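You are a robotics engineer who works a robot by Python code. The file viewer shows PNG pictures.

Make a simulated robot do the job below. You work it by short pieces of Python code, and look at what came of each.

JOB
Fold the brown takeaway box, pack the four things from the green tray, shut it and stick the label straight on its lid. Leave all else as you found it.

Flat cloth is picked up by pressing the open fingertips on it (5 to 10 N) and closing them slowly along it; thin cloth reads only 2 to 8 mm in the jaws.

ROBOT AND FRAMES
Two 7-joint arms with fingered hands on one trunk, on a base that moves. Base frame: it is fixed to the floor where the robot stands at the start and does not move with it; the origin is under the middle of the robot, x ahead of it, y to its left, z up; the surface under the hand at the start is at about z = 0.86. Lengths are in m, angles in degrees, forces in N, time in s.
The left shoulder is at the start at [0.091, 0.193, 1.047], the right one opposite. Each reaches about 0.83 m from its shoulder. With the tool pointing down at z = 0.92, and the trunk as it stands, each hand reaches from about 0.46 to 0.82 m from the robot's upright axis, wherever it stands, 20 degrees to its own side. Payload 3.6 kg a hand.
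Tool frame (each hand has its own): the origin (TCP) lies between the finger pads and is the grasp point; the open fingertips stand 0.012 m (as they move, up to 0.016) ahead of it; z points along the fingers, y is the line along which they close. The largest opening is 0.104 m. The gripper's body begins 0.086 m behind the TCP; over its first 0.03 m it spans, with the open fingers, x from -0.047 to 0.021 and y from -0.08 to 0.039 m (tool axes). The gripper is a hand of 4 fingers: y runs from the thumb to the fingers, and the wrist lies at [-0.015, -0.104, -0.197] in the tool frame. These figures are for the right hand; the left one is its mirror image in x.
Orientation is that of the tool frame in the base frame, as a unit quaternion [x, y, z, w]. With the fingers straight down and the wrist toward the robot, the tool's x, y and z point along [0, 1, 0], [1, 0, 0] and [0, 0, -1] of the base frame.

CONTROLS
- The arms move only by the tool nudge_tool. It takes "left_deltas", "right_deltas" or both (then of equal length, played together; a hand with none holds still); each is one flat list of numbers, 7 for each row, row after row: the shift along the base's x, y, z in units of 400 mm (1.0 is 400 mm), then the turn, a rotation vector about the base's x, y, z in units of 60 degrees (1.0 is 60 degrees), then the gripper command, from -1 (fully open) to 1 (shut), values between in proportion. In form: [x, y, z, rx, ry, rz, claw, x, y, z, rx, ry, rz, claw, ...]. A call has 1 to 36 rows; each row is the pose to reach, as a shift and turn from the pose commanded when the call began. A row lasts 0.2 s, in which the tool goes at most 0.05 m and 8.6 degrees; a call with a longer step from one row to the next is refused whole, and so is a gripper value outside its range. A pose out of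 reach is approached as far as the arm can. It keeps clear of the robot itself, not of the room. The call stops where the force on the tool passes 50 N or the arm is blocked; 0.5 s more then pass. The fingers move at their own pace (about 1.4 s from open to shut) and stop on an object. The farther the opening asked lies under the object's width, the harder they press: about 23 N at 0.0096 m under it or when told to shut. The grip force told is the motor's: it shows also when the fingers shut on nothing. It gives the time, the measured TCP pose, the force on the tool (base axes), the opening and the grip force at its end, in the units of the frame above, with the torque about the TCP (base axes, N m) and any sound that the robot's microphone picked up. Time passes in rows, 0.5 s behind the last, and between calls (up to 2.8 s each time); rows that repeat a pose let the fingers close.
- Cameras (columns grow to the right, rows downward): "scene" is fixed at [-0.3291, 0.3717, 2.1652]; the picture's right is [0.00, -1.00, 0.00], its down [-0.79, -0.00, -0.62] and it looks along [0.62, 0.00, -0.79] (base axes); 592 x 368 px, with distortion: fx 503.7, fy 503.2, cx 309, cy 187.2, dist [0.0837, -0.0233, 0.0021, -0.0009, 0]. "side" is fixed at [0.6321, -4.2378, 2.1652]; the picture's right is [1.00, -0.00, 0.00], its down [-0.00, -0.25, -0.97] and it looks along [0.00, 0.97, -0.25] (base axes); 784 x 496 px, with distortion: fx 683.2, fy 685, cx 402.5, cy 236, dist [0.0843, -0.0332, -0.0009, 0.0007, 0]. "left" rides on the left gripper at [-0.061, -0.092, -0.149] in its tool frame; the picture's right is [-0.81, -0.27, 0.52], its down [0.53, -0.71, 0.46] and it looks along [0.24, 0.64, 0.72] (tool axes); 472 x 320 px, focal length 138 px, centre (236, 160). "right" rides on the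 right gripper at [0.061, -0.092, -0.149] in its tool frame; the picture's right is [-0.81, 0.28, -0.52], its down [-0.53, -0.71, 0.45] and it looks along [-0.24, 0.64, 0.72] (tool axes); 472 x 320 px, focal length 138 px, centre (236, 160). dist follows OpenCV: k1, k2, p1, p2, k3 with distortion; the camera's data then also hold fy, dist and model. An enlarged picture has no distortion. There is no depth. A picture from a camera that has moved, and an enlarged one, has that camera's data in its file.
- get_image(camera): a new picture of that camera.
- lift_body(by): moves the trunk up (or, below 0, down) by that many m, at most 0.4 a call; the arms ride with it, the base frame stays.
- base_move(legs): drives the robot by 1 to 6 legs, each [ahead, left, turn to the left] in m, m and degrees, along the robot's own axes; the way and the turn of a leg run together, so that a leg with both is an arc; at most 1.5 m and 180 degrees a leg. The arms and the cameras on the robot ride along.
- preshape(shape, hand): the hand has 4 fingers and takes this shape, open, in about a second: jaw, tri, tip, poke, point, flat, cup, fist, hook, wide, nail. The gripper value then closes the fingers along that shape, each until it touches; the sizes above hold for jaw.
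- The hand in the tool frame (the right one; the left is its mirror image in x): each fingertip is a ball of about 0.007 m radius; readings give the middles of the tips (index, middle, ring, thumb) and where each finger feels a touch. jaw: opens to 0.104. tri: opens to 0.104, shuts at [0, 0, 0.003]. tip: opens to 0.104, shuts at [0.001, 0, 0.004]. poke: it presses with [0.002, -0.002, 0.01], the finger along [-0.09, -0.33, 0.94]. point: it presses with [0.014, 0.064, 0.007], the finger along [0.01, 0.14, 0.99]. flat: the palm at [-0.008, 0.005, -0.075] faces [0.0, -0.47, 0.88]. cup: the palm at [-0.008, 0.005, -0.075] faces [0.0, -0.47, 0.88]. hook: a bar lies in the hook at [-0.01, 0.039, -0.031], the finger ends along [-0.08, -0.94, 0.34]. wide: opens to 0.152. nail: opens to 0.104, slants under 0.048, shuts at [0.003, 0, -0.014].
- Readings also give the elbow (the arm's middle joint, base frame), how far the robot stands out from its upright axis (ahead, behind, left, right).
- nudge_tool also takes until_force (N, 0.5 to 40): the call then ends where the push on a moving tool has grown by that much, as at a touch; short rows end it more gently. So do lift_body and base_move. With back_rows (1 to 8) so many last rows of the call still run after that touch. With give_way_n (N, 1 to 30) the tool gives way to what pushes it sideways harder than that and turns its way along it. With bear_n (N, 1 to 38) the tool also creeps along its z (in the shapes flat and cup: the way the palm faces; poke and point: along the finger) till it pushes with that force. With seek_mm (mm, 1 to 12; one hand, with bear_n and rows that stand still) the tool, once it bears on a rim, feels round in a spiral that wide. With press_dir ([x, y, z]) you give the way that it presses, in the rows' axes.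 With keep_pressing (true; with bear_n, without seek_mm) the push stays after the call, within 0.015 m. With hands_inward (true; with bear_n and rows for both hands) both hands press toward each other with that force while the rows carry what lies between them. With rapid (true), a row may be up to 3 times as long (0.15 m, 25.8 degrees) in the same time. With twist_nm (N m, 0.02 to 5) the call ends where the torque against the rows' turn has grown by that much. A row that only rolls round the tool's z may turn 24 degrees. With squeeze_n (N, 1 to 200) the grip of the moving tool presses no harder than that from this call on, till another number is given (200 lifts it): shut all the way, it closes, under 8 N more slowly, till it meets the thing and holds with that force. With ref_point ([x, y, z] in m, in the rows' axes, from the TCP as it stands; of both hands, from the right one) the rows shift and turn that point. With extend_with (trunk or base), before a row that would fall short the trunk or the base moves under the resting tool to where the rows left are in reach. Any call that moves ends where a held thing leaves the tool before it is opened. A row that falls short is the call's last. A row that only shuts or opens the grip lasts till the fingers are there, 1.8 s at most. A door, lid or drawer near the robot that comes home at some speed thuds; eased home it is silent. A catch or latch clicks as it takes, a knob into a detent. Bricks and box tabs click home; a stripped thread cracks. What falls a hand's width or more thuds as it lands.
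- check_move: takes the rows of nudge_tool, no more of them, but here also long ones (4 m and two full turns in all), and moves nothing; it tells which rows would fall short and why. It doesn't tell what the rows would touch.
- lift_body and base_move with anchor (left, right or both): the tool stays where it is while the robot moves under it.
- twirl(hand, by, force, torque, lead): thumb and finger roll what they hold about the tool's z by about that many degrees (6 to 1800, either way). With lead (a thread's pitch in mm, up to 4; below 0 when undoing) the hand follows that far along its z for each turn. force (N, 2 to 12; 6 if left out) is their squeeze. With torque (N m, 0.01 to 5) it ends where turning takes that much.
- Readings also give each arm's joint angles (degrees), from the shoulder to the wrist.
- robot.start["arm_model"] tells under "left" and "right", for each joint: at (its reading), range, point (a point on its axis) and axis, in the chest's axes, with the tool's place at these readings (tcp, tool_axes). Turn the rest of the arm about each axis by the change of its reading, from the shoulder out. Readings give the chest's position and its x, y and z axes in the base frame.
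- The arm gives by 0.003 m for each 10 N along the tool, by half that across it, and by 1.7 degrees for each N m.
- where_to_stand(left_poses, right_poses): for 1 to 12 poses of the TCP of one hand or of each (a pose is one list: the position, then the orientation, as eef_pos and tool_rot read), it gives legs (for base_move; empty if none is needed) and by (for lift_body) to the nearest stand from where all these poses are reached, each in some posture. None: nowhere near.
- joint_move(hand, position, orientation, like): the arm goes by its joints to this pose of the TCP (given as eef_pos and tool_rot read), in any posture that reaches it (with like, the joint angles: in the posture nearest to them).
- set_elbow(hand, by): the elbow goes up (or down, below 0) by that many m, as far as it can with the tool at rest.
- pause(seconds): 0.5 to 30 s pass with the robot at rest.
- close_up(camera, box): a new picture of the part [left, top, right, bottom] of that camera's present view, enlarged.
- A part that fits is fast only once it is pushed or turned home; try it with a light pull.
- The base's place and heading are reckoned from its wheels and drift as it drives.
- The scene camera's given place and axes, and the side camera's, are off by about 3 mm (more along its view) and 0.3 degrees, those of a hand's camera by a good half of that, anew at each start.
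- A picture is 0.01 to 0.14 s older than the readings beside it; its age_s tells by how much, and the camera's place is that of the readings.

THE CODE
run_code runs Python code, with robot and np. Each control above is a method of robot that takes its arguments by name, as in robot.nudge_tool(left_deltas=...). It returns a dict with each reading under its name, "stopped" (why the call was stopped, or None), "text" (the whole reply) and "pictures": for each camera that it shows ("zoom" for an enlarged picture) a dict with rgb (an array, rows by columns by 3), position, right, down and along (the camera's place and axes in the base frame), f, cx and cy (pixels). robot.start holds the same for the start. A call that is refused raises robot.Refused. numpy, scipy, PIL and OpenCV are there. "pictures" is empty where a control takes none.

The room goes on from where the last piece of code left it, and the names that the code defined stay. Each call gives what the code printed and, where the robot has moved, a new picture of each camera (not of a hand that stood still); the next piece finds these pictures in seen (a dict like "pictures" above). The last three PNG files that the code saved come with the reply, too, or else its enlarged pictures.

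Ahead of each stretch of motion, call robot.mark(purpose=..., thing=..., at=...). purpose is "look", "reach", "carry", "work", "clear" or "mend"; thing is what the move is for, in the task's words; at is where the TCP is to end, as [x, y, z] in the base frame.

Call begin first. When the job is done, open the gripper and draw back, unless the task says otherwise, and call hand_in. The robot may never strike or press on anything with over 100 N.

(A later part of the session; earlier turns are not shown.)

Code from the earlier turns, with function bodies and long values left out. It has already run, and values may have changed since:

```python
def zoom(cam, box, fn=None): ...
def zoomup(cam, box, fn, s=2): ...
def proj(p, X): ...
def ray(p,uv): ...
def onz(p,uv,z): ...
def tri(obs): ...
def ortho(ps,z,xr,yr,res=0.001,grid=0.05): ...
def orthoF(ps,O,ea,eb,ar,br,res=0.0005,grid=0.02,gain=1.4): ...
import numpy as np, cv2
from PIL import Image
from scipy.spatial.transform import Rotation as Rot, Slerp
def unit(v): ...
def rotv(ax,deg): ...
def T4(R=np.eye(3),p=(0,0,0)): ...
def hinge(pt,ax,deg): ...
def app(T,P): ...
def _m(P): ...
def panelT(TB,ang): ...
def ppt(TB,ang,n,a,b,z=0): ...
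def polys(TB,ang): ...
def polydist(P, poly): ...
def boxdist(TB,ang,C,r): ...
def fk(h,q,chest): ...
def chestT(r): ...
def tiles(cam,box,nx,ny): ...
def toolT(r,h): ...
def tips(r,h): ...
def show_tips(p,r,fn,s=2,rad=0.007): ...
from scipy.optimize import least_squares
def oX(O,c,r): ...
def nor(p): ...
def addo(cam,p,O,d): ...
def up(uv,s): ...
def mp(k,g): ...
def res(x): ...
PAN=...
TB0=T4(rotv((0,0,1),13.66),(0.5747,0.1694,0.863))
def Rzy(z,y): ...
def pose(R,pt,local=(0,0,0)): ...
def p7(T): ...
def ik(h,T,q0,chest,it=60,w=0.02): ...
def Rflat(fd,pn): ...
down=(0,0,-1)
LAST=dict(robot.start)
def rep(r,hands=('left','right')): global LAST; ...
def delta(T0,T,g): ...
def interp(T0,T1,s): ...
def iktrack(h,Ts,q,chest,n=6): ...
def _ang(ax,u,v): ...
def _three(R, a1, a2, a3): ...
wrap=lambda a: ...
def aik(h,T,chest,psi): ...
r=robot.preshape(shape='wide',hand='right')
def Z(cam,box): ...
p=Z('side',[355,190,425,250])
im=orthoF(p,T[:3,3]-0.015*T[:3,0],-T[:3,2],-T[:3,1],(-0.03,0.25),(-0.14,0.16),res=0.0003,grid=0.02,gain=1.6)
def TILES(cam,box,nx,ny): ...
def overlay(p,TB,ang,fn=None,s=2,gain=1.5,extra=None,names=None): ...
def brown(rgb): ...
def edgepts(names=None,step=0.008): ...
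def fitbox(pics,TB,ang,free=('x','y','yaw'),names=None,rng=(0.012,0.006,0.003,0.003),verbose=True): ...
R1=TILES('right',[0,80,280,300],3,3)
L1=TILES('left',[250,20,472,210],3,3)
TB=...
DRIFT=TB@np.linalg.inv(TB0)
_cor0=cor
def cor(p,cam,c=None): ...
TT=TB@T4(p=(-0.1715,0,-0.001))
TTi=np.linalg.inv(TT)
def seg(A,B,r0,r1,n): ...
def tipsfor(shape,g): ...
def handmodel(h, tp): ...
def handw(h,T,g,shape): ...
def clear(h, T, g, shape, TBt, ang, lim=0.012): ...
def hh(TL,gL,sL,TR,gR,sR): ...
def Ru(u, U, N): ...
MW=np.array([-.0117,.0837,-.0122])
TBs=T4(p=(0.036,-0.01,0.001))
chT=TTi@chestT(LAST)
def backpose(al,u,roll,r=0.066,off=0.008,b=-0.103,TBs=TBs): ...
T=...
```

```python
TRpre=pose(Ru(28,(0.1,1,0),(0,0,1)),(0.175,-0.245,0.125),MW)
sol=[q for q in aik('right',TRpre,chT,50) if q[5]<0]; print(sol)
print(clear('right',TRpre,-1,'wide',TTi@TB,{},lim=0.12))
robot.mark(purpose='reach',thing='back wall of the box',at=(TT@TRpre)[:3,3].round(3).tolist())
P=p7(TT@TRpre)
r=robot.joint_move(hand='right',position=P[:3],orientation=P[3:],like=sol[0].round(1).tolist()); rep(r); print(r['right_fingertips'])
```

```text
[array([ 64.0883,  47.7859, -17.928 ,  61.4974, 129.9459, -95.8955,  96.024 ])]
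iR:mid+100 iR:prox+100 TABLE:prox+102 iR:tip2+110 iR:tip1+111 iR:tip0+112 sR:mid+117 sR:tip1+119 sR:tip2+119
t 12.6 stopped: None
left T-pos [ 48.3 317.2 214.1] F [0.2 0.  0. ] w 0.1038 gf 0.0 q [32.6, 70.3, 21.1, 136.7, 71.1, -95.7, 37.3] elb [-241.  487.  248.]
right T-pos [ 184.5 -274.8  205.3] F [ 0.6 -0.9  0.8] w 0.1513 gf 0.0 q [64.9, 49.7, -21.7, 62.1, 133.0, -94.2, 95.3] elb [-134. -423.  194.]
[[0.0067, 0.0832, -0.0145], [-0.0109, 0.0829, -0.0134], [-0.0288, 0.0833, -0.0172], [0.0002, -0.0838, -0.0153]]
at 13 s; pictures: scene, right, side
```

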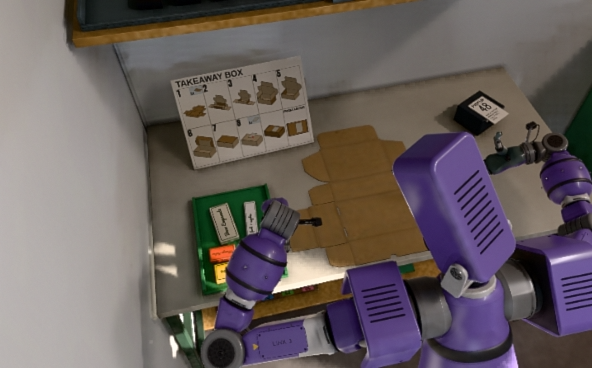

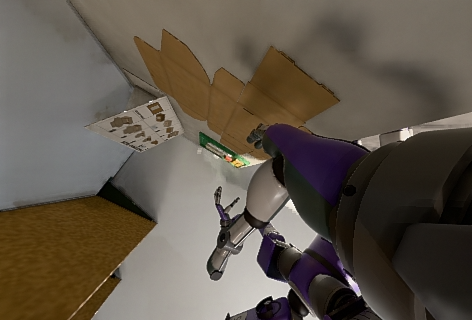

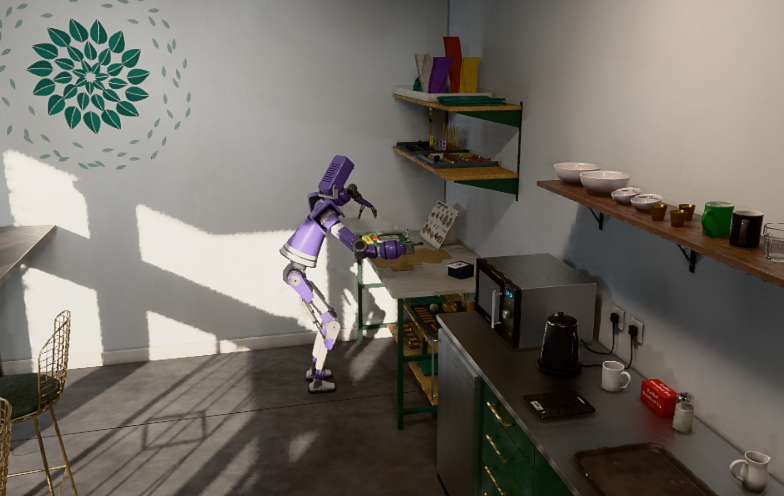

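```python
from scipy.interpolate import PchipInterpolator, CubicSpline
CMD={h:TTi@toolT(LAST,h) for h in('left','right')}; GR={'left':-1.,'right':-1.}; SH={'left':'jaw','right':'wide'}
def meas(h): return TTi@toolT(LAST,h)
def sync(h): CMD[h]=meas(h)
def mkpath(keys,v=0.035,w=7.5,ease=True,nmin=1):
    # keys: {hand:[(T,g) or T,...]} of equal length, table frame; starts at CMD
    K={}
    for h,ks in keys.items():
        o=[(CMD[h],GR[h])]
        for k in ks: o.append(k if isinstance(k,tuple) else (k,o[-1][1]))
        K[h]=o
    n=len(next(iter(K.values()))); vs=np.broadcast_to(v,(n-1,)); t=[0]
    for i in range(1,n):
        t.append(t[-1]+max(0.3,max(max(np.linalg.norm(o[i][0][:3,3]-o[i-1][0][:3,3])/vs[i-1],np.degrees(Rot.from_matrix(o[i][0][:3,:3]@o[i-1][0][:3,:3].T).magnitude())/w,abs(o[i][1]-o[i-1][1])/0.28) for o in K.values())))
    t=np.array(t); N=max(nmin,int(np.ceil(t[-1]+(1 if ease else 0))))
    while True:
        s=np.arange(1,N+1)/N
        if ease and N>2:
            sp=np.minimum(1,np.minimum(np.arange(1,N+1),np.arange(N,0,-1))/2.); s=np.cumsum(sp)/sp.sum()
        out={}; ok=True
        for h,o in K.items():
            Q=np.array([Rot.from_matrix(k[0][:3,:3]).as_quat() for k in o])
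            for i in range(1,n):
                if Q[i]@Q[i-1]<0: Q[i]*=-1
            Y=np.c_[np.array([k[0][:3,3] for k in o]),Q,[k[1] for k in o]]
            y=PchipInterpolator(t,Y)(s*t[-1]); out[h]=[(T4(Rot.from_quat(a[3:7]).as_matrix(),a[:3]),float(np.clip(a[7],-1,1))) for a in y]
            L=[o[0]]+out[h]
            for a,b in zip(L[:-1],L[1:]):
                if np.linalg.norm(a[0][:3,3]-b[0][:3,3])>0.049 or np.degrees(Rot.from_matrix(a[0][:3,:3]@b[0][:3,:3].T).magnitude())>8.5: ok=False
        if ok: return out
        N+=1
def rowsof(h,rows,T0=None): return sum([delta(TT@(CMD[h] if T0 is None else T0),TT@T,g) for T,g in rows],[])
def check(P):
    n=len(next(iter(P.values()))); idx=np.unique(np.round(np.linspace(0,n-1,min(n,36))).astype(int))
    r=robot.check_move(**{h+'_deltas':rowsof(h,[P[h][i] for i in idx]) for h in P}); print(n,'rows:',[l for l in r['text'].split('\n') if 'fingertips' not in l])
def run(P,quiet=False,**kw):
    n=len(next(iter(P.values())))
    for i in range(0,n,36):
        r=robot.nudge_tool(**{h+'_deltas':rowsof(h,P[h][i:i+36]) for h in P},**kw)
        for h in P: CMD[h],GR[h]=P[h][min(n,i+36)-1]
        if r['stopped']: break
    global LAST; LAST=r
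    if not quiet or r['stopped']: rep(r,list(P))
    for h in P:
        e=(meas(h)[:3,3]-CMD[h][:3,3])*1e3; a=np.degrees(Rot.from_matrix(meas(h)[:3,:3]@CMD[h][:3,:3].T).as_rotvec())
        if not quiet: print('  err',h,e.round(1),a.round(1))
        if r['stopped'] or 'bear_n' in kw or 'give_way_n' in kw: sync(h)
    return r
def mark(purpose,thing,T): robot.mark(purpose=purpose,thing=thing,at=(TT@T)[:3,3].round(3).tolist())
def sh(T,d): T=T.copy(); T[:3,3]+=np.array(d,float); return T
RL0=rotv((0,1,0),0.8)@Rzy(down,(1,0,0))
TLa=pose(RL0,(0.1715-0.007,-0.005,0.025))
P=mkpath({'left':[pose(RL0,(0.15,0.05,0.10)),TLa]}); check(P)
mark('reach','floor of the flat box',TLa)
r=run(P)
```

```text
13 rows: ['every row is in reach']
t 15.6 stopped: None
left T-pos [163.4  -4.9  24.9] F [-0.3  0.8 -1. ] w 0.1038 gf 0.2 q [76.6, 20.7, -66.3, 106.5, 22.0, -93.7, 67.6] elb [-38. 273. 159.]
  | left joints allow a turn about the tool's z of: [180.0, -120.0]
  err left [-1.1  0.1 -0.1] [ 0.2 -0.2 -0.2]
at 16 s; pictures: scene, left, side
```

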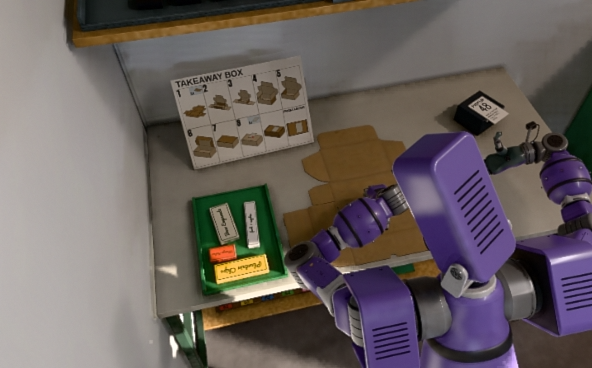

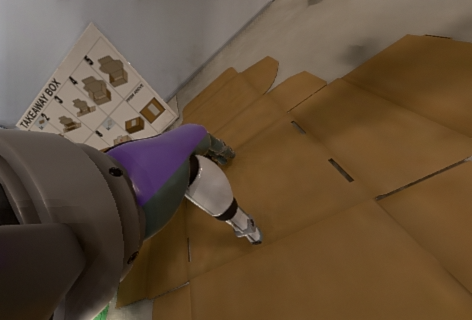

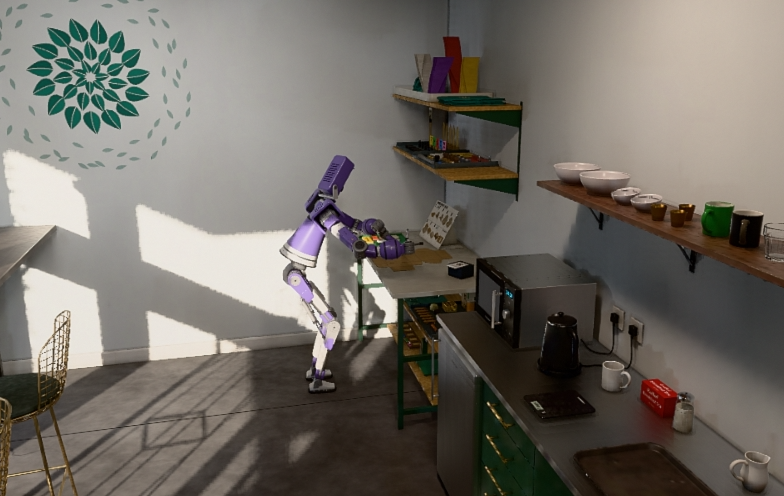

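```python
TRAY0=TILES('scene',[185,178,285,298],1,2)
P={'left':[(sh(CMD['left'],(0,0,-d)),-1.) for d in np.r_[0.004,0.008,np.arange(0.0095,0.02,0.0012)]]}
r=run(P,until_force=4); print(r['left_fingertips'],r['left_ft_torque'],(app(TTi,tips(r,'left'))*1e3).round(1))
```

```text
t 17.9 stopped: stopped in row 9 (left hand): the force on the tool changed by as much as was asked; the commanded pose now lies on the row's line, as far along as the tool got
left T-pos [165.3  -5.3  13.6] F [-0.8 -0.2  0.5] w 0.1035 gf 0.0 q [75.3, 21.0, -67.0, 105.9, 20.1, -91.8, 68.0] elb [-44. 275. 158.]
  | left_touch: [-, [0.0073, 0.0621, 0.0126], -, -]
  | left joints allow a turn about the tool's z of: [170.0, -120.0]
  | stopped in row 9 (left hand): the force on the tool changed by as much as was asked; the commanded pose now lies on the row's line, as far along as the tool got
  err left [ 0.8 -0.3  7.7] [ 0.2 -0.7 -0.3]
[[-0.0061, 0.0583, 0.0029], [0.0111, 0.0596, 0.0038], [0.0282, 0.0599, -0.0007], [0.0009, -0.0591, 0.0022]] [0.01, -0.04, 0.0] [[223.6 -11.8  10.5]
 [225.    5.4   9.7]
 [225.4  22.5  14.2]
 [106.2  -4.1  11.5]]
at 18 s; pictures: scene, left, side, 117_zoom.png, 118_zoom.png
```

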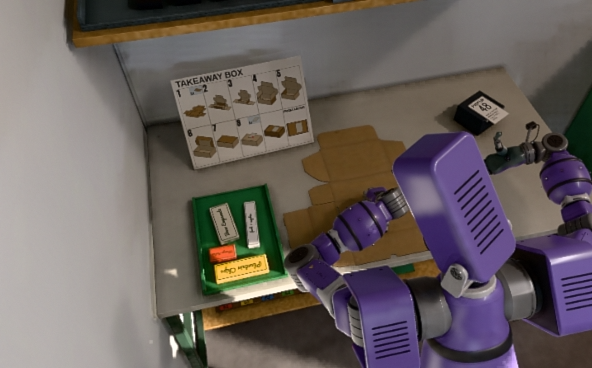

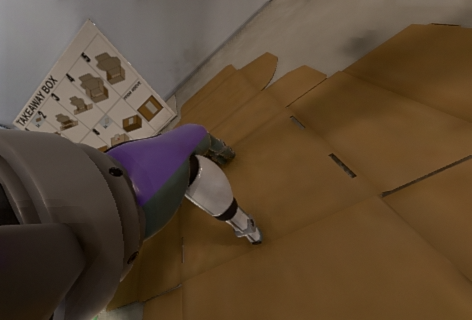

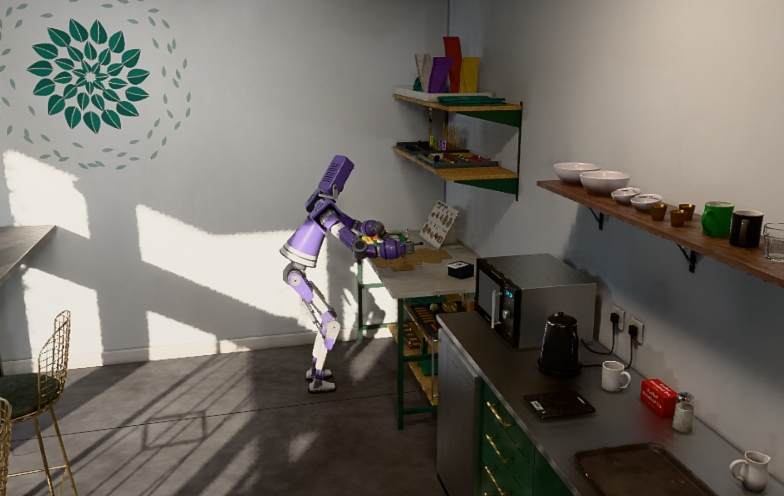

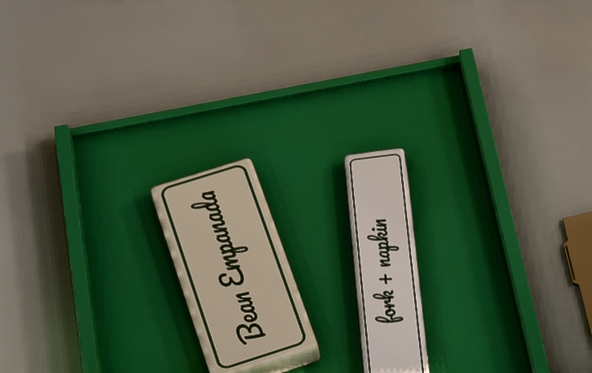

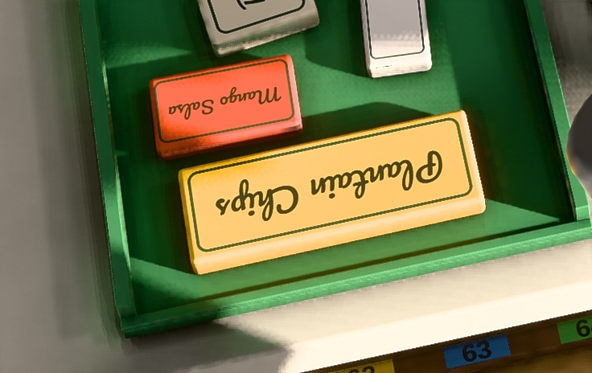

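```python
TT=TT@T4(p=(0,0,-0.001)); TTi=np.linalg.inv(TT); TB[2,3]=0.862
for h in CMD: CMD[h]=sh(CMD[h],(0,0,0.001))
chT=TTi@chestT(LAST)
RL0=rotv((0,1,0),-0.8)@Rzy(down,(1,0,0))
p0=CMD['left'][:3,3].copy()
mark('work','flat box blank: slide to the table edge',pose(RL0,(0.029,-0.015,0.012)))
rows=[(pose(RL0,p0+(0,0,-0.0015)),-1.)]*2+[(pose(RL0,p0+(-d,-d*0.07,-0.002)),-1.) for d in (0.002,0.008,0.018,0.030,0.042,0.052,0.058,0.06)]
r=run({'left':rows},bear_n=5); print(r['left_ft_torque'])
L2=TILES('left',[200,20,472,320],3,3)
TBn,_=fitbox(L2,TB@T4(p=(-0.058,-0.004,0)),{},rng=(0.02,0.01,0.005,0.003)); print((TTi@TBn).round(4))
overlay(cor(r['pictures']['left'],'left'),TBn,{},'a.png')
```

```text
t 20.2 stopped: None
left T-pos [106.8  -7.3  12.8] F [ 3.3 -0.3  4.9] w 0.102 gf 0.0 q [70.4, 22.1, -69.3, 117.6, 14.4, -99.4, 73.4] elb [-62. 282. 136.]
  | left_touch: [-, [0.0101, 0.0603, 0.0108], -, -]
  | left joints allow a turn about the tool's z of: [240.0, -20.0]
  err left [1.4 2.2 0.2] [-0.1 -0.2  0.3]
[0.14, -0.33, -0.04]
n 30 med 1.19 {'x': np.float64(16.61), 'y': np.float64(-7.82), 'yaw': np.float64(2.32)} {np.str_('lR'): 4, np.str_('B'): 1, np.str_('BR'): 4, np.str_('FL'): 1, np.str_('base'): 5, np.str_('lF'): 7, np.str_('lL'): 1, np.str_('sR'): 1, np.str_('F'): 2, np.str_('FR'): 1, np.str_('iR'): 3}
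[[ 0.9992 -0.0405  0.      0.1301]
 [ 0.0405  0.9992  0.     -0.0118]
 [ 0.      0.      1.      0.001 ]
 [ 0.      0.      0.      1.    ]]
Traceback (most recent call last):
  File "code23", line 12, in <module>
    overlay(cor(r['pictures']['left'],'left'),TBn,{},'a.png')
                ~~~~~~~~~~~~~^^^^^^^^
KeyError: 'left'
at 20 s; pictures: scene, left, side, 128_zoom.png, 129_zoom.png, 130_zoom.png
```

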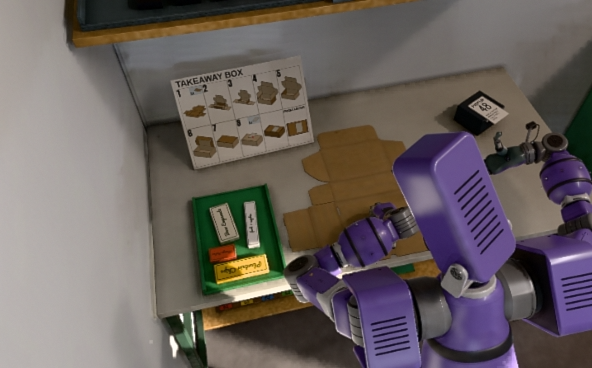

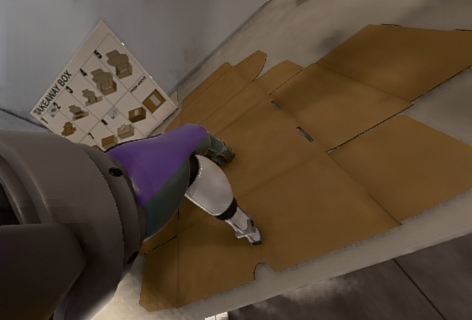

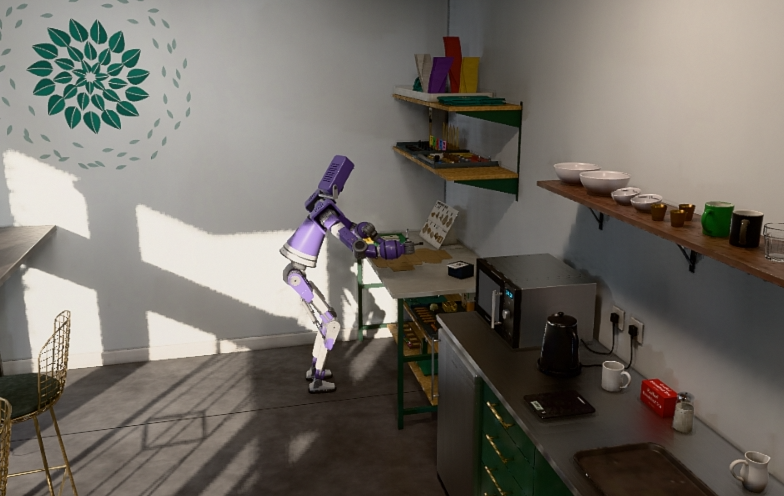

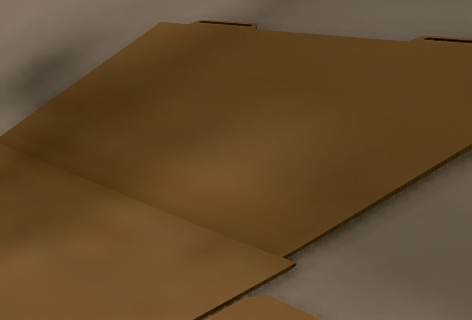

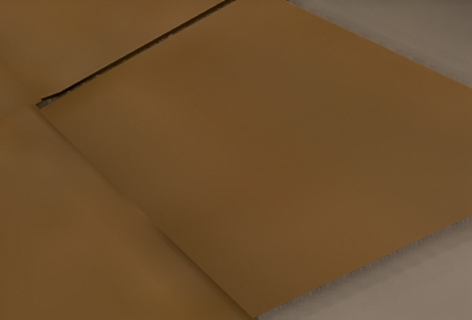

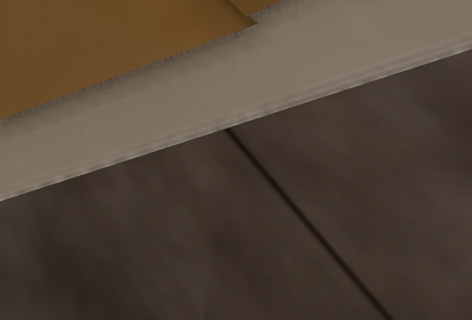

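```python
TBn,_=fitbox(L2,TB,{},free=('x','y','z','yaw'),rng=(0.008,0.005,0.003)); print((TTi@TBn).round(4))
def IMG(cam): return cor(robot.get_image(camera=cam)['pictures'][cam],cam)
overlay(IMG('left'),TBn,{},'a.png')
p=Z('left',[205,120,285,255]); show_tips(p,LAST,'b.png',3)
p=Z('left',[235,225,275,255]); show_tips(p,LAST,'c.png',2)
```

```text
n 215 med 0.11 {'x': np.float64(0.89), 'y': np.float64(-0.25), 'z': np.float64(0.09), 'yaw': np.float64(-0.05)} {np.str_('lR'): 36, np.str_('B'): 1, np.str_('BR'): 28, np.str_('lid'): 5, np.str_('FL'): 1, np.str_('base'): 3, np.str_('lF'): 35, np.str_('lL'): 7, np.str_('F'): 40, np.str_('FR'): 12, np.str_('iR'): 41, np.str_('oR'): 6}
[[ 1.      0.0009  0.      0.1724]
 [-0.0009  1.      0.     -0.0002]
 [ 0.      0.      1.      0.0011]
 [ 0.      0.      0.      1.    ]]
at 20 s; pictures: a.png, b.png, c.png
```

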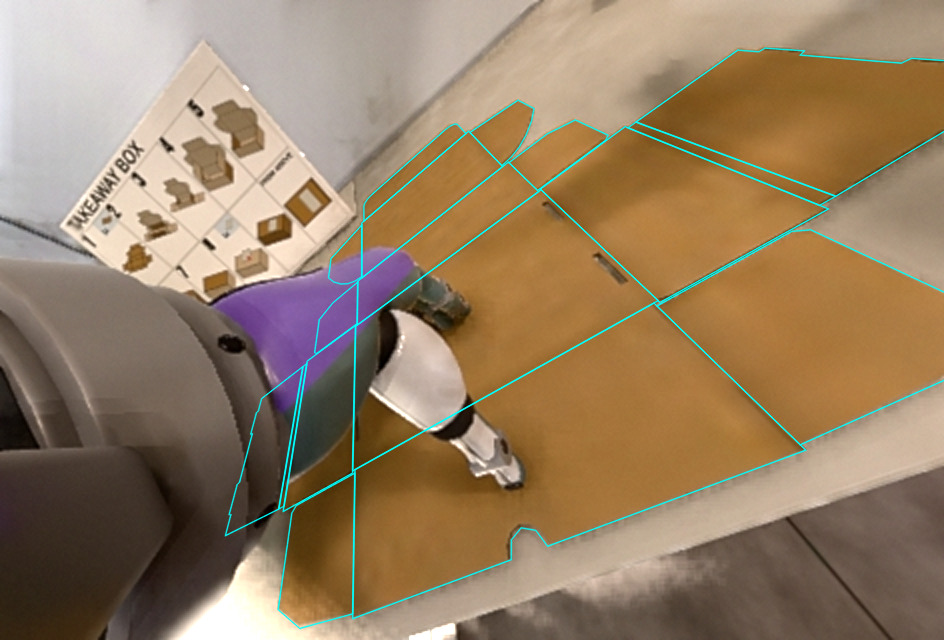

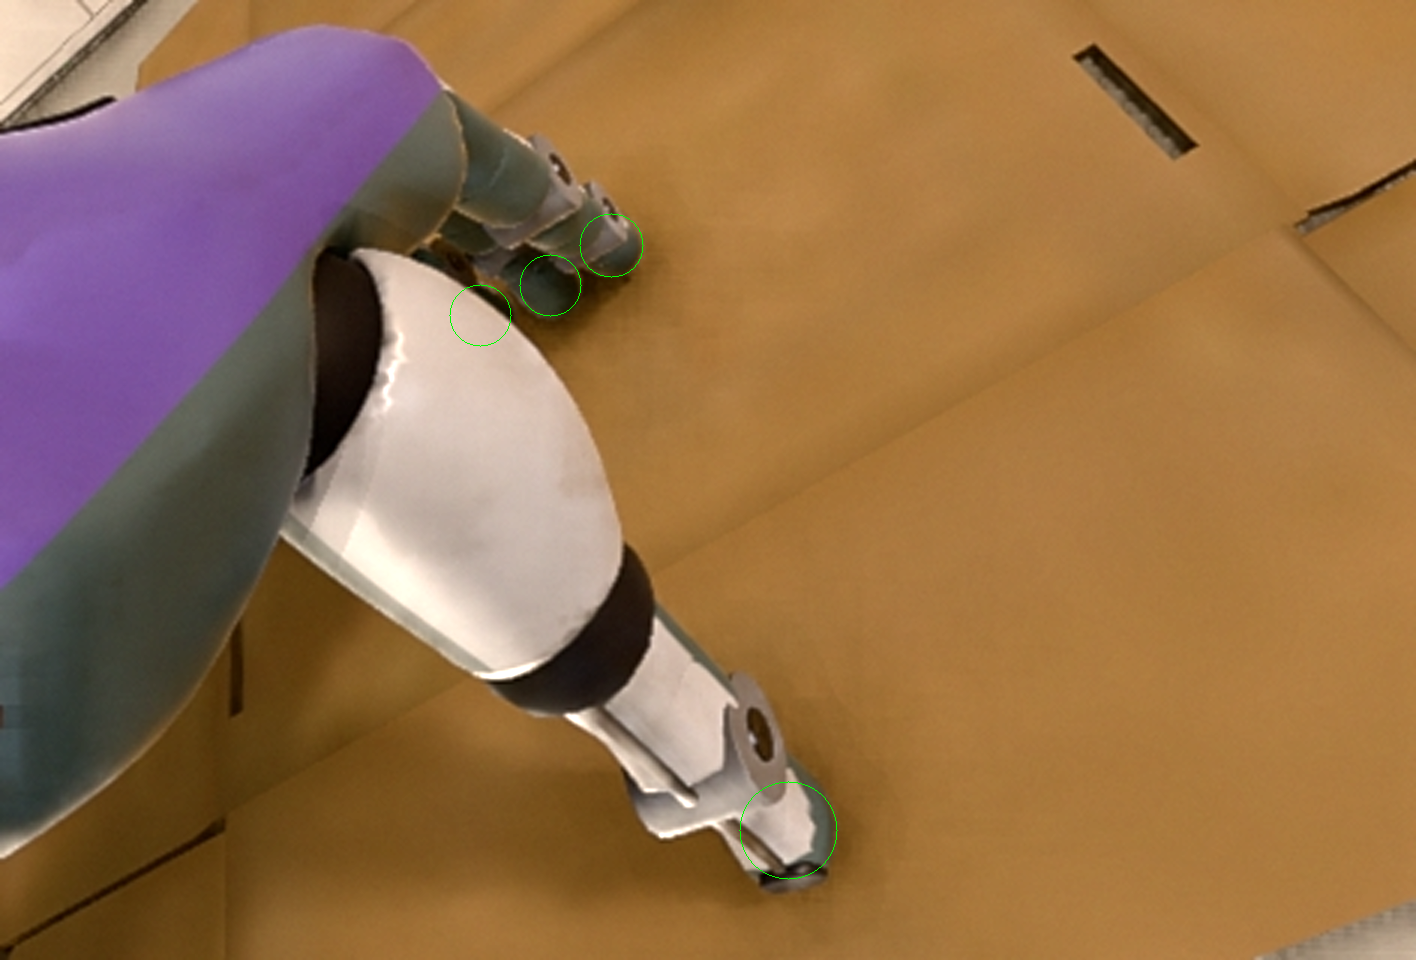

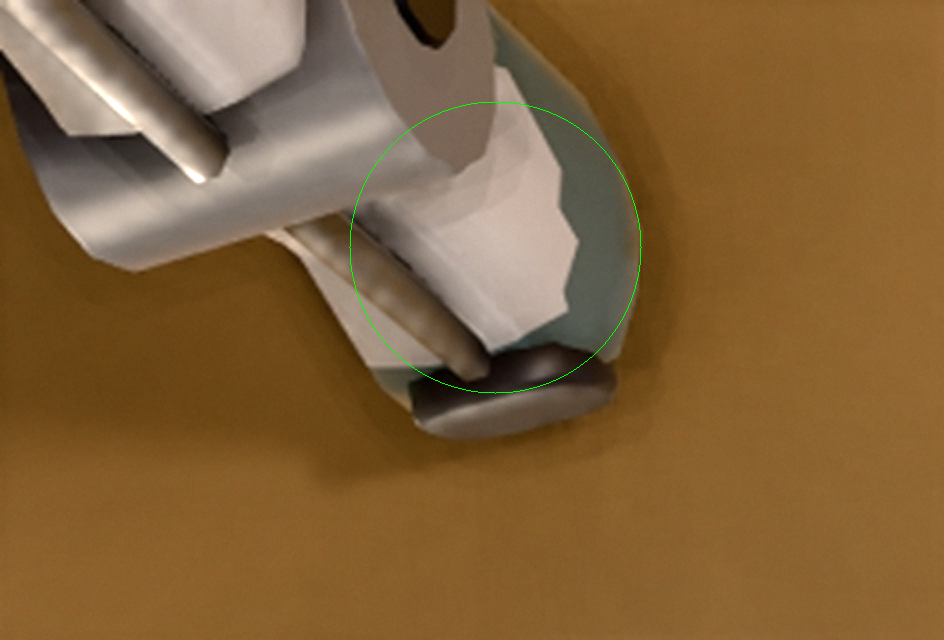

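```python
TB=TBn.copy(); TB[2,3]=0.862; TBt=TTi@TB
ML=np.array([0.0111,0.0596,0.0038]); RINGW=np.array([-0.0288,0.0833,-0.0172])
RLp=rotv((0,1,0),5)@Rzy(down,(1,0,0))
RRp=rotv((0,1,0),-3)@Ru(-22,(0.17,1,0),(0,0,1))
def push(a,z): return pose(RLp,(a,0.238,z),ML),pose(RRp,(a,-0.238,z+0.003),RINGW)
A,B=push(0.260,0.0125); A1,B1=push(0.258,0.035); A2,B2=push(0.115,0.009)
print(clear('left',A,-1,'jaw',TBt,{},0.02)); print(clear('right',B,-1,'wide',TBt,{},0.02))
Pa=mkpath({'left':[sh(CMD['left'],(0.004,0.004,0.02)),A1,A],'right':[interp(CMD['right'],B1,0.1),B1,B]},v=[0.025,0.04,0.015])
check(Pa); check({'left':[(A1,-1),(A,-1),(A2,-1)],'right':[(B1,-1),(B,-1),(B2,-1)]})
for q,e,pts in iktrack('right',[B1,B,B2],LAST['right_joint angles'],chT): print(q.round(),e,pts[3])
for q,e,pts in iktrack('left',[A1,A,A2],LAST['left_joint angles'],chT): print(q.round(),e,pts[3])
```

```text
TABLE:tip1+5 iL:tip0+10 iL:tip1+10 iL:tip2+14 sL:tip0+14 iL:tht+16 oL:tip0+17
TABLE:tip1+7 iR:tip2+13 iR:mid+15
11 rows: ['every row is in reach']
3 rows: ['every row is in reach']
[ 90.  37. -49.  59.  88. -85. 111.] 9.415003940363423e-05 [-0.0431 -0.3675  0.2459]
[ 89.  36. -50.  57.  88. -83. 109.] 6.0135503489281774e-05 [-0.0429 -0.3627  0.238 ]
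[ 68.  61. -44. 103.  93. -74. 128.] 1.592100708709041e-05 [-0.1609 -0.4596  0.2314]
[ 74.  52. -52. 106.  45. -76.  45.] 5.9821557314542025e-05 [-0.1112  0.423   0.2154]
[ 72.  52. -53. 104.  43. -73.  45.] 3.736123431957539e-05 [-0.1132  0.42    0.2073]
[ 57.  71. -53. 136.  36. -73.  64.] 2.3659745295214505e-05 [-0.198   0.4774  0.2428]
at 20 s; pictures: scene, side
```

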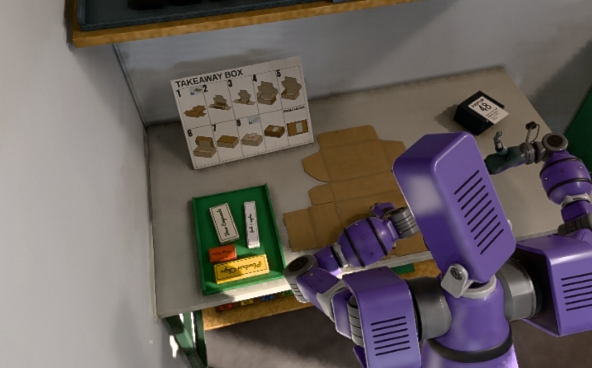

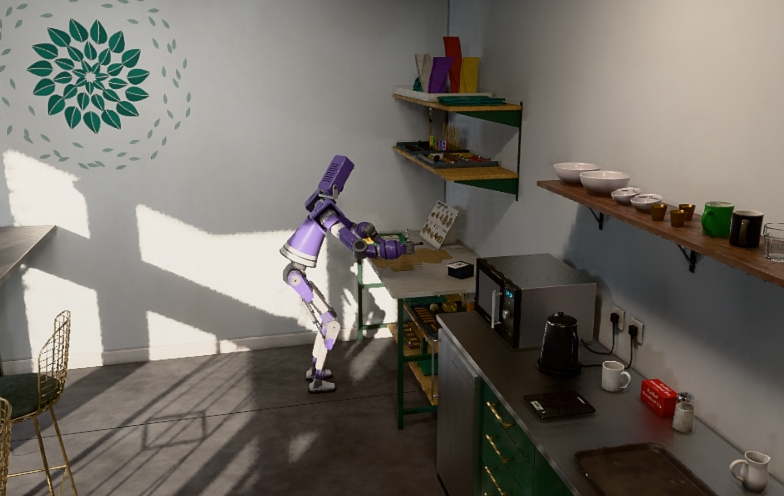

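```python
mark('reach','rear edges of the box side panels',A)
r=run(Pa)
for h in('left','right'): print(h,(app(TTi,tips(r,h))*1e3).round(1))
p=Z('left',[190,115,290,200]); overlay(p,TB,{},'a.png'); p=Z('right',[215,100,305,180]); overlay(p,TB,{},'b.png')
```

```text
t 22.8 stopped: None
left T-pos [198.8 227.   18. ] F [-0.6  0.2 -0.2] w 0.0992 gf 0.1 q [70.5, 51.0, -51.5, 103.8, 43.1, -73.8, 44.5] elb [-114.  415.  201.]
right T-pos [ 292.  -196.3   88. ] F [-0.3 -0.1 -0.2] w 0.1513 gf 0.1 q [88.0, 35.6, -48.0, 56.2, 86.8, -83.7, 108.8] elb [ -43. -360.  234.]
  | left joints allow a turn about the tool's z of: [130.0, -150.0]
  | right joints allow a turn about the tool's z of: [20.0, -140.0]
  err left [-2.1  0.1 -3.5] [-0.1  0.7  0. ]
  err right [-0.6  0.1 -0.1] [0.3 0.1 0. ]
left [[256.5 220.9   9.3]
 [257.7 238.1   8.2]
 [258.5 255.2  12.7]
 [139.5 227.4  22.8]]
right [[ 294.8 -241.    16.1]
 [ 277.7 -236.9   15.1]
 [ 259.4 -237.6   15.2]
 [ 290.8 -179.7  171.6]]
at 23 s; pictures: scene, right, left, side, a.png, b.png
```

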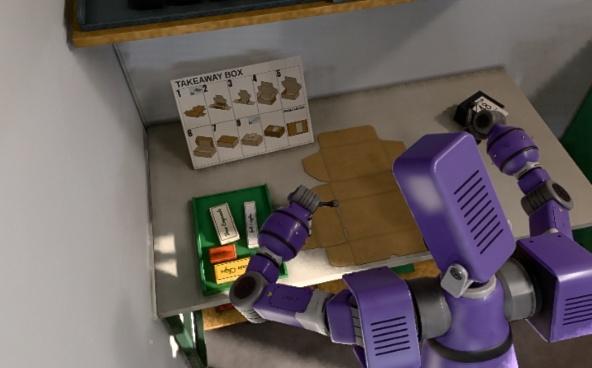

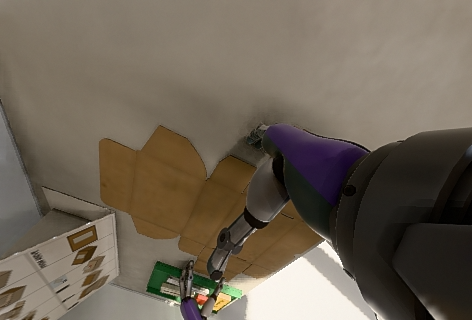

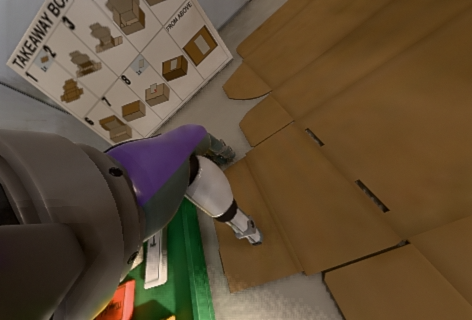

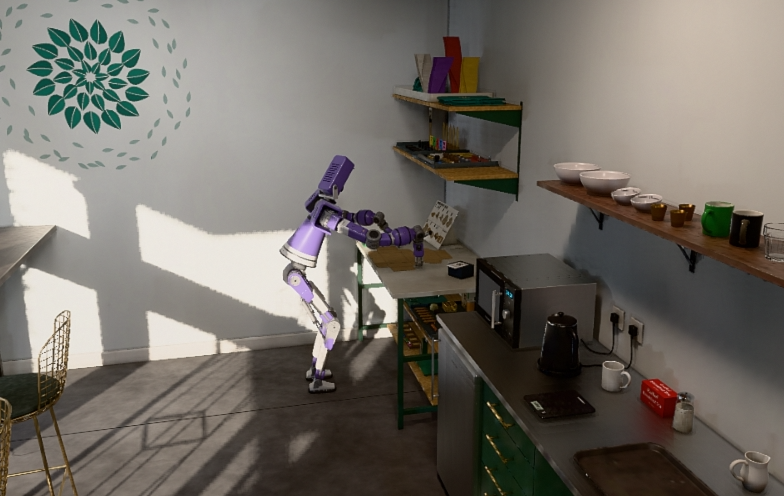

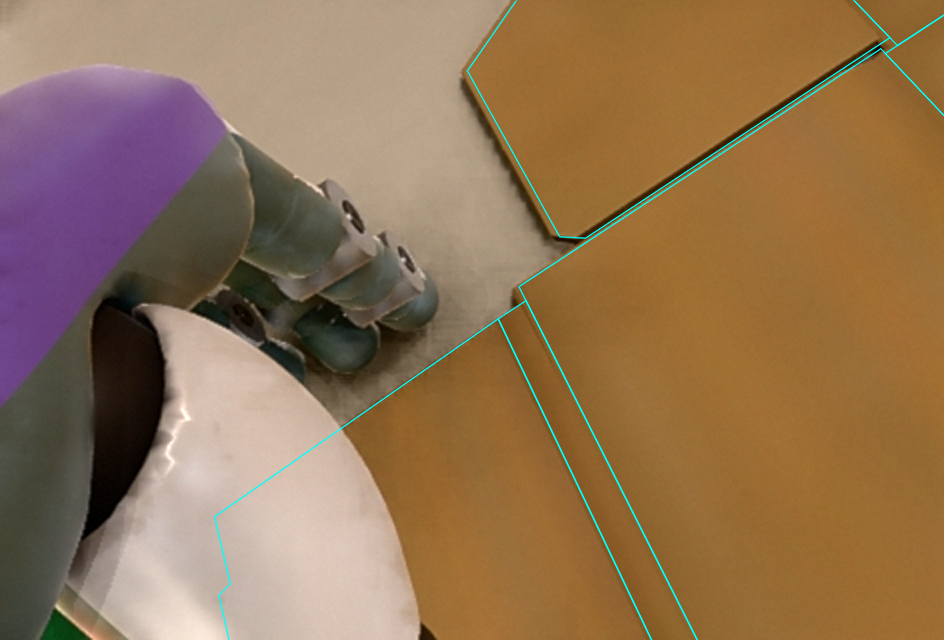

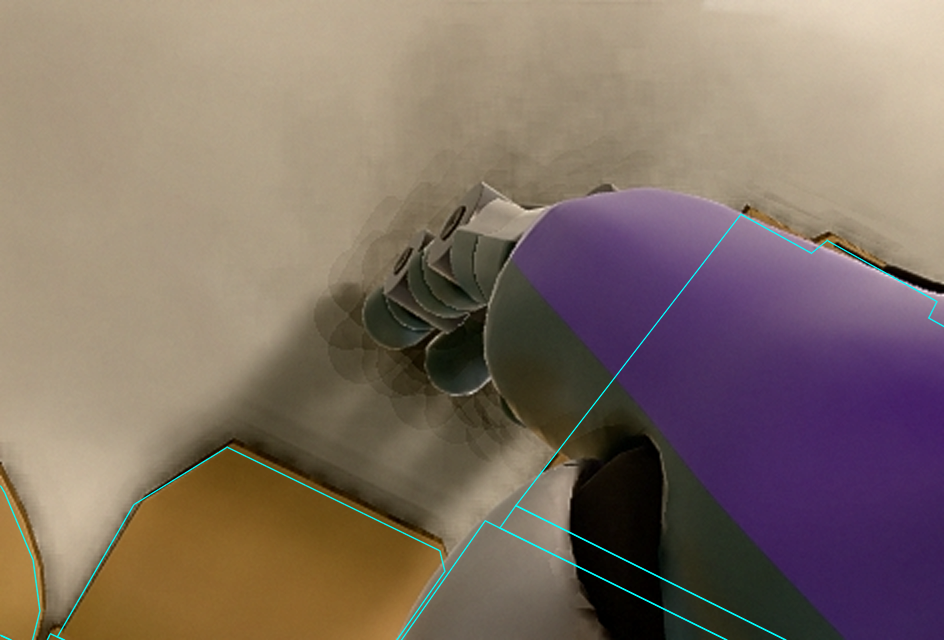

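```python
sync('left'); sync('right')
RRp=rotv((0,1,0),-5)@Ru(-22,(0.17,1,0),(0,0,1))
def push(a,zl=0.0078,zr=0.0108): return pose(RLp,(a,0.238,zl),ML),pose(RRp,(a,-0.238,zr),RINGW)
aa=[0.258,0.258,0.257,0.254,0.249,0.242,0.233,0.222,0.211,0.203,0.200]
P={'left':[(push(a)[0],-1.) for a in aa],'right':[(push(a)[1],-1.) for a in aa]}
mark('work','flat box blank: slide to the table edge',push(0.115)[0])
r=run(P,bear_n=2.5,press_dir=[0,0,-1])
for h in('left','right'): print(h,(app(TTi,tips(r,h))*1e3).round(1))
overlay(IMG('left'),TB@T4(p=(-0.05,0,0)),{},'a.png'); overlay(IMG('right'),TB@T4(p=(-0.05,0,0)),{},'b.png')
```

```text
t 25.5 stopped: None
left T-pos [140.8 226.1  15.7] F [1.  1.1 3. ] w 0.0968 gf 0.0 q [63.3, 58.6, -50.1, 117.8, 40.3, -74.2, 52.2] elb [-150.  444.  211.]
right T-pos [ 231.8 -197.    79.3] F [2.2 0.6 4.8] w 0.1513 gf 0.2 q [76.5, 47.6, -45.0, 81.6, 87.2, -78.9, 118.6] elb [-100. -413.  215.]
  | left_touch: [-, [0.01, 0.0603, 0.0104], -, -]
  | right_touch: [-, -, [-0.0305, 0.0882, -0.0112], -]
  | left joints allow a turn about the tool's z of: [210.0, -120.0]
  | right joints allow a turn about the tool's z of: [60.0, -80.0]
  err left [-0.1 -0.8 -1.1] [-0.2 -0.1  0. ]
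  err right [ 1.9 -0.7 -5.2] [-0.7 -0.4 -0.1]
left [[199.5 220.    7.8]
 [199.9 237.2   6.8]
 [200.6 254.3  11.1]
 [ 82.6 226.8  20.2]]
right [[ 237.6 -243.1    8.4]
 [ 220.5 -239.     6.6]
 [ 205.  -238.5    6.2]
 [ 227.1 -179.   162.4]]
at 27 s; pictures: scene, right, left, side, a.png, b.png
```

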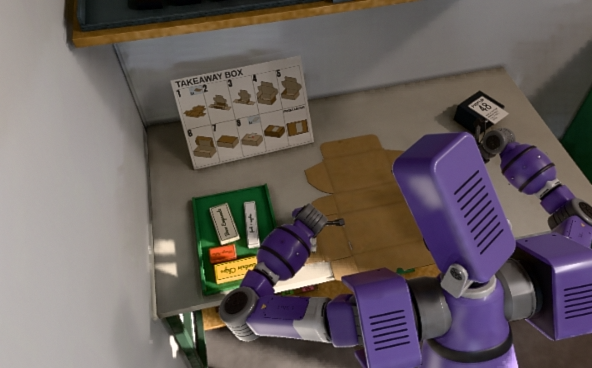

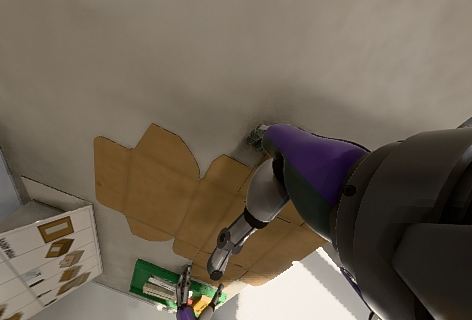

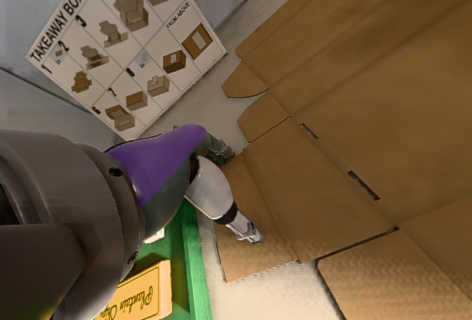

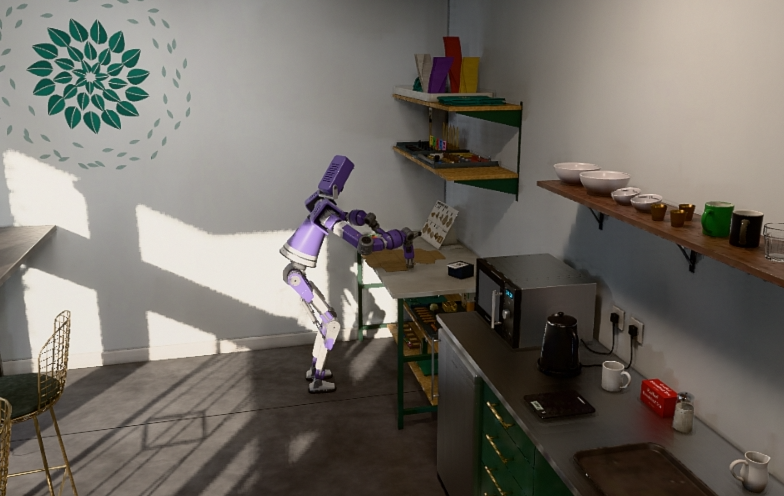

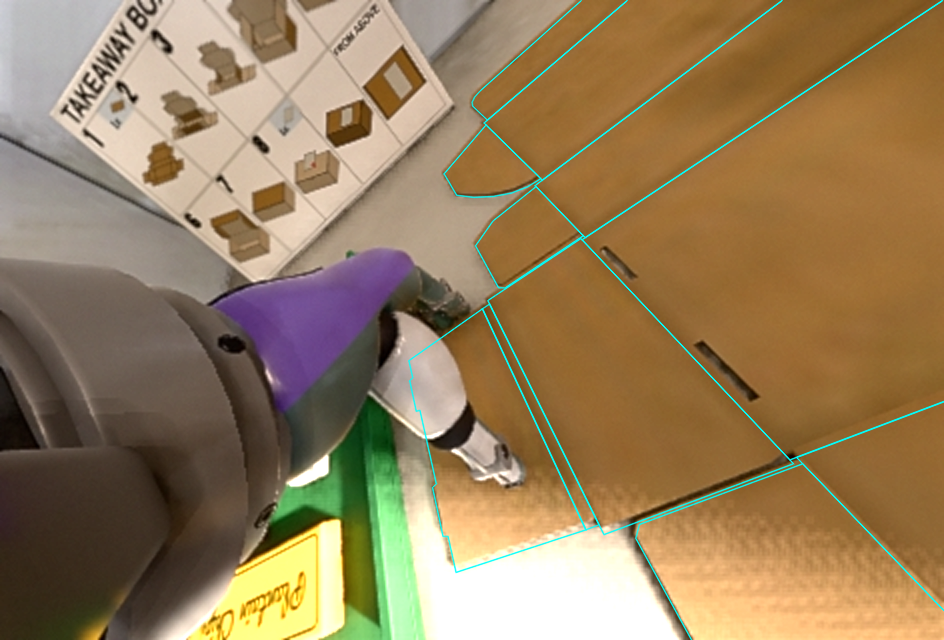

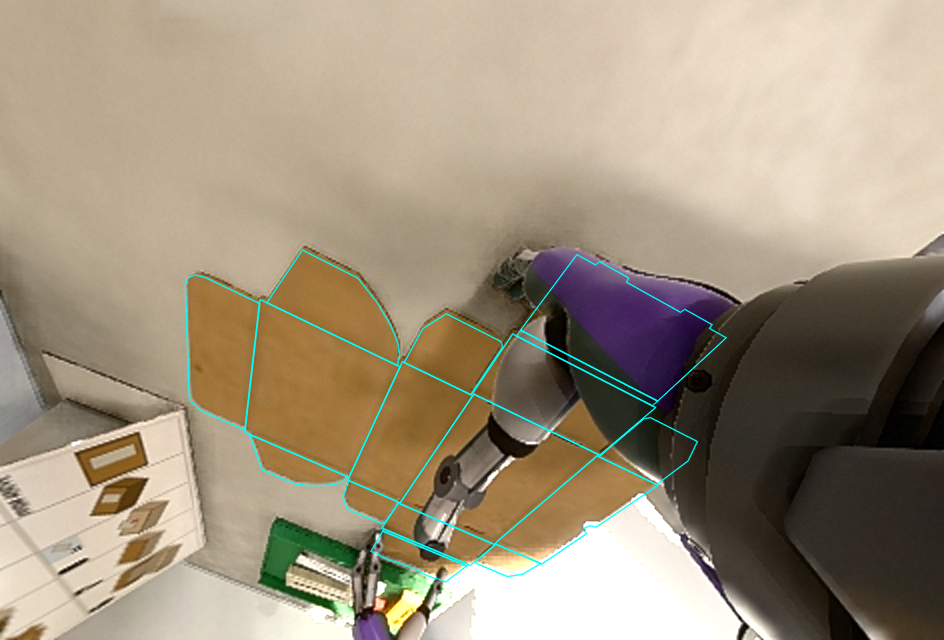

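```python
dd=[0.002,0.008,0.018,0.030,0.043,0.056,0.068,0.078,0.084,0.086]
P={'left':[(sh(CMD['left'],(-d,0,0)),-1.) for d in dd],'right':[(sh(CMD['right'],(-d,0,0)),-1.) for d in dd]}
r=run(P,bear_n=2.5,press_dir=[0,0,-1])
L3=TILES('left',[200,20,472,320],3,3); R3=TILES('right',[80,110,340,300],3,2)
for ps in (L3,R3,L3+R3):
    TBn,an=fitbox(ps,TB@T4(p=(-0.136,0,0)),{},free=('x','y','yaw','F'),rng=(0.008,0.005,0.003))
TB=TBn; print((TTi@TB).round(4))
overlay(IMG('left'),TB,an,'a.png'); overlay(IMG('right'),TB,an,'b.png'); overlay(Z('side',[345,215,455,285]),TB,an,'c.png')
```

```text
t 31.4 stopped: None
left T-pos [ 55.  225.1  14.9] F [0.8 0.6 3.2] w 0.0972 gf 0.0 q [53.0, 69.9, -49.0, 135.7, 35.3, -73.7, 63.6] elb [-202.  478.  234.]
right T-pos [ 144.6 -197.3   79.5] F [ 1.6 -0.5  0.1] w 0.1513 gf 0.0 q [64.0, 61.6, -40.9, 104.9, 90.2, -72.8, 127.5] elb [-173. -460.  225.]
  | left_touch: [-, [0.0095, 0.0614, 0.011], -, -]
  | right_touch: [-, -, [-0.0338, 0.0894, -0.0146], -]
  | left joints allow a turn about the tool's z of: [230.0, -100.0]
  | right joints allow a turn about the tool's z of: [100.0, -70.0]
  err left [ 0.2 -1.  -0.8] [ 0.1 -0.1  0.1]
  err right [-1.3 -0.3  0.2] [0.3 0.2 0. ]
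n 74 med 0.33 {'x': np.float64(3.58), 'y': np.float64(1.24), 'yaw': np.float64(0.16), 'F': np.float64(0.0)} {np.str_('BL'): 17, np.str_('lid'): 1, np.str_('lF'): 21, np.str_('lL'): 25, np.str_('iL'): 6, np.str_('oL'): 4}
n 231 med 0.41 {'x': np.float64(0.07), 'y': np.float64(-3.78), 'yaw': np.float64(-0.18), 'F': np.float64(-0.61)} {np.str_('lR'): 43, np.str_('oL'): 3, np.str_('BR'): 23, np.str_('lid'): 5, np.str_('FL'): 1, np.str_('lF'): 36, np.str_('lL'): 39, np.str_('sR'): 1, np.str_('F'): 21, np.str_('iL'): 16, np.str_('iR'): 7, np.str_('oR'): 4, np.str_('BL'): 32}
n 290 med 0.49 {'x': np.float64(0.2), 'y': np.float64(-3.64), 'yaw': np.float64(-0.22), 'F': np.float64(-0.55)} {np.str_('lR'): 43, np.str_('BL'): 42, np.str_('BR'): 23, np.str_('sL'): 2, np.str_('lid'): 5, np.str_('FL'): 1, np.str_('base'): 3, np.str_('lF'): 49, np.str_('lL'): 57, np.str_('sR'): 2, np.str_('F'): 23, np.str_('iL'): 20, np.str_('iR'): 7, np.str_('oR'): 4, np.str_('oL'): 9}
[[ 1.      0.0048  0.      0.0366]
 [-0.0048  1.      0.     -0.0038]
 [ 0.      0.      1.      0.001 ]
 [ 0.      0.      0.      1.    ]]
at 41 s; pictures: scene, right, left, side, a.png, b.png, c.png
```

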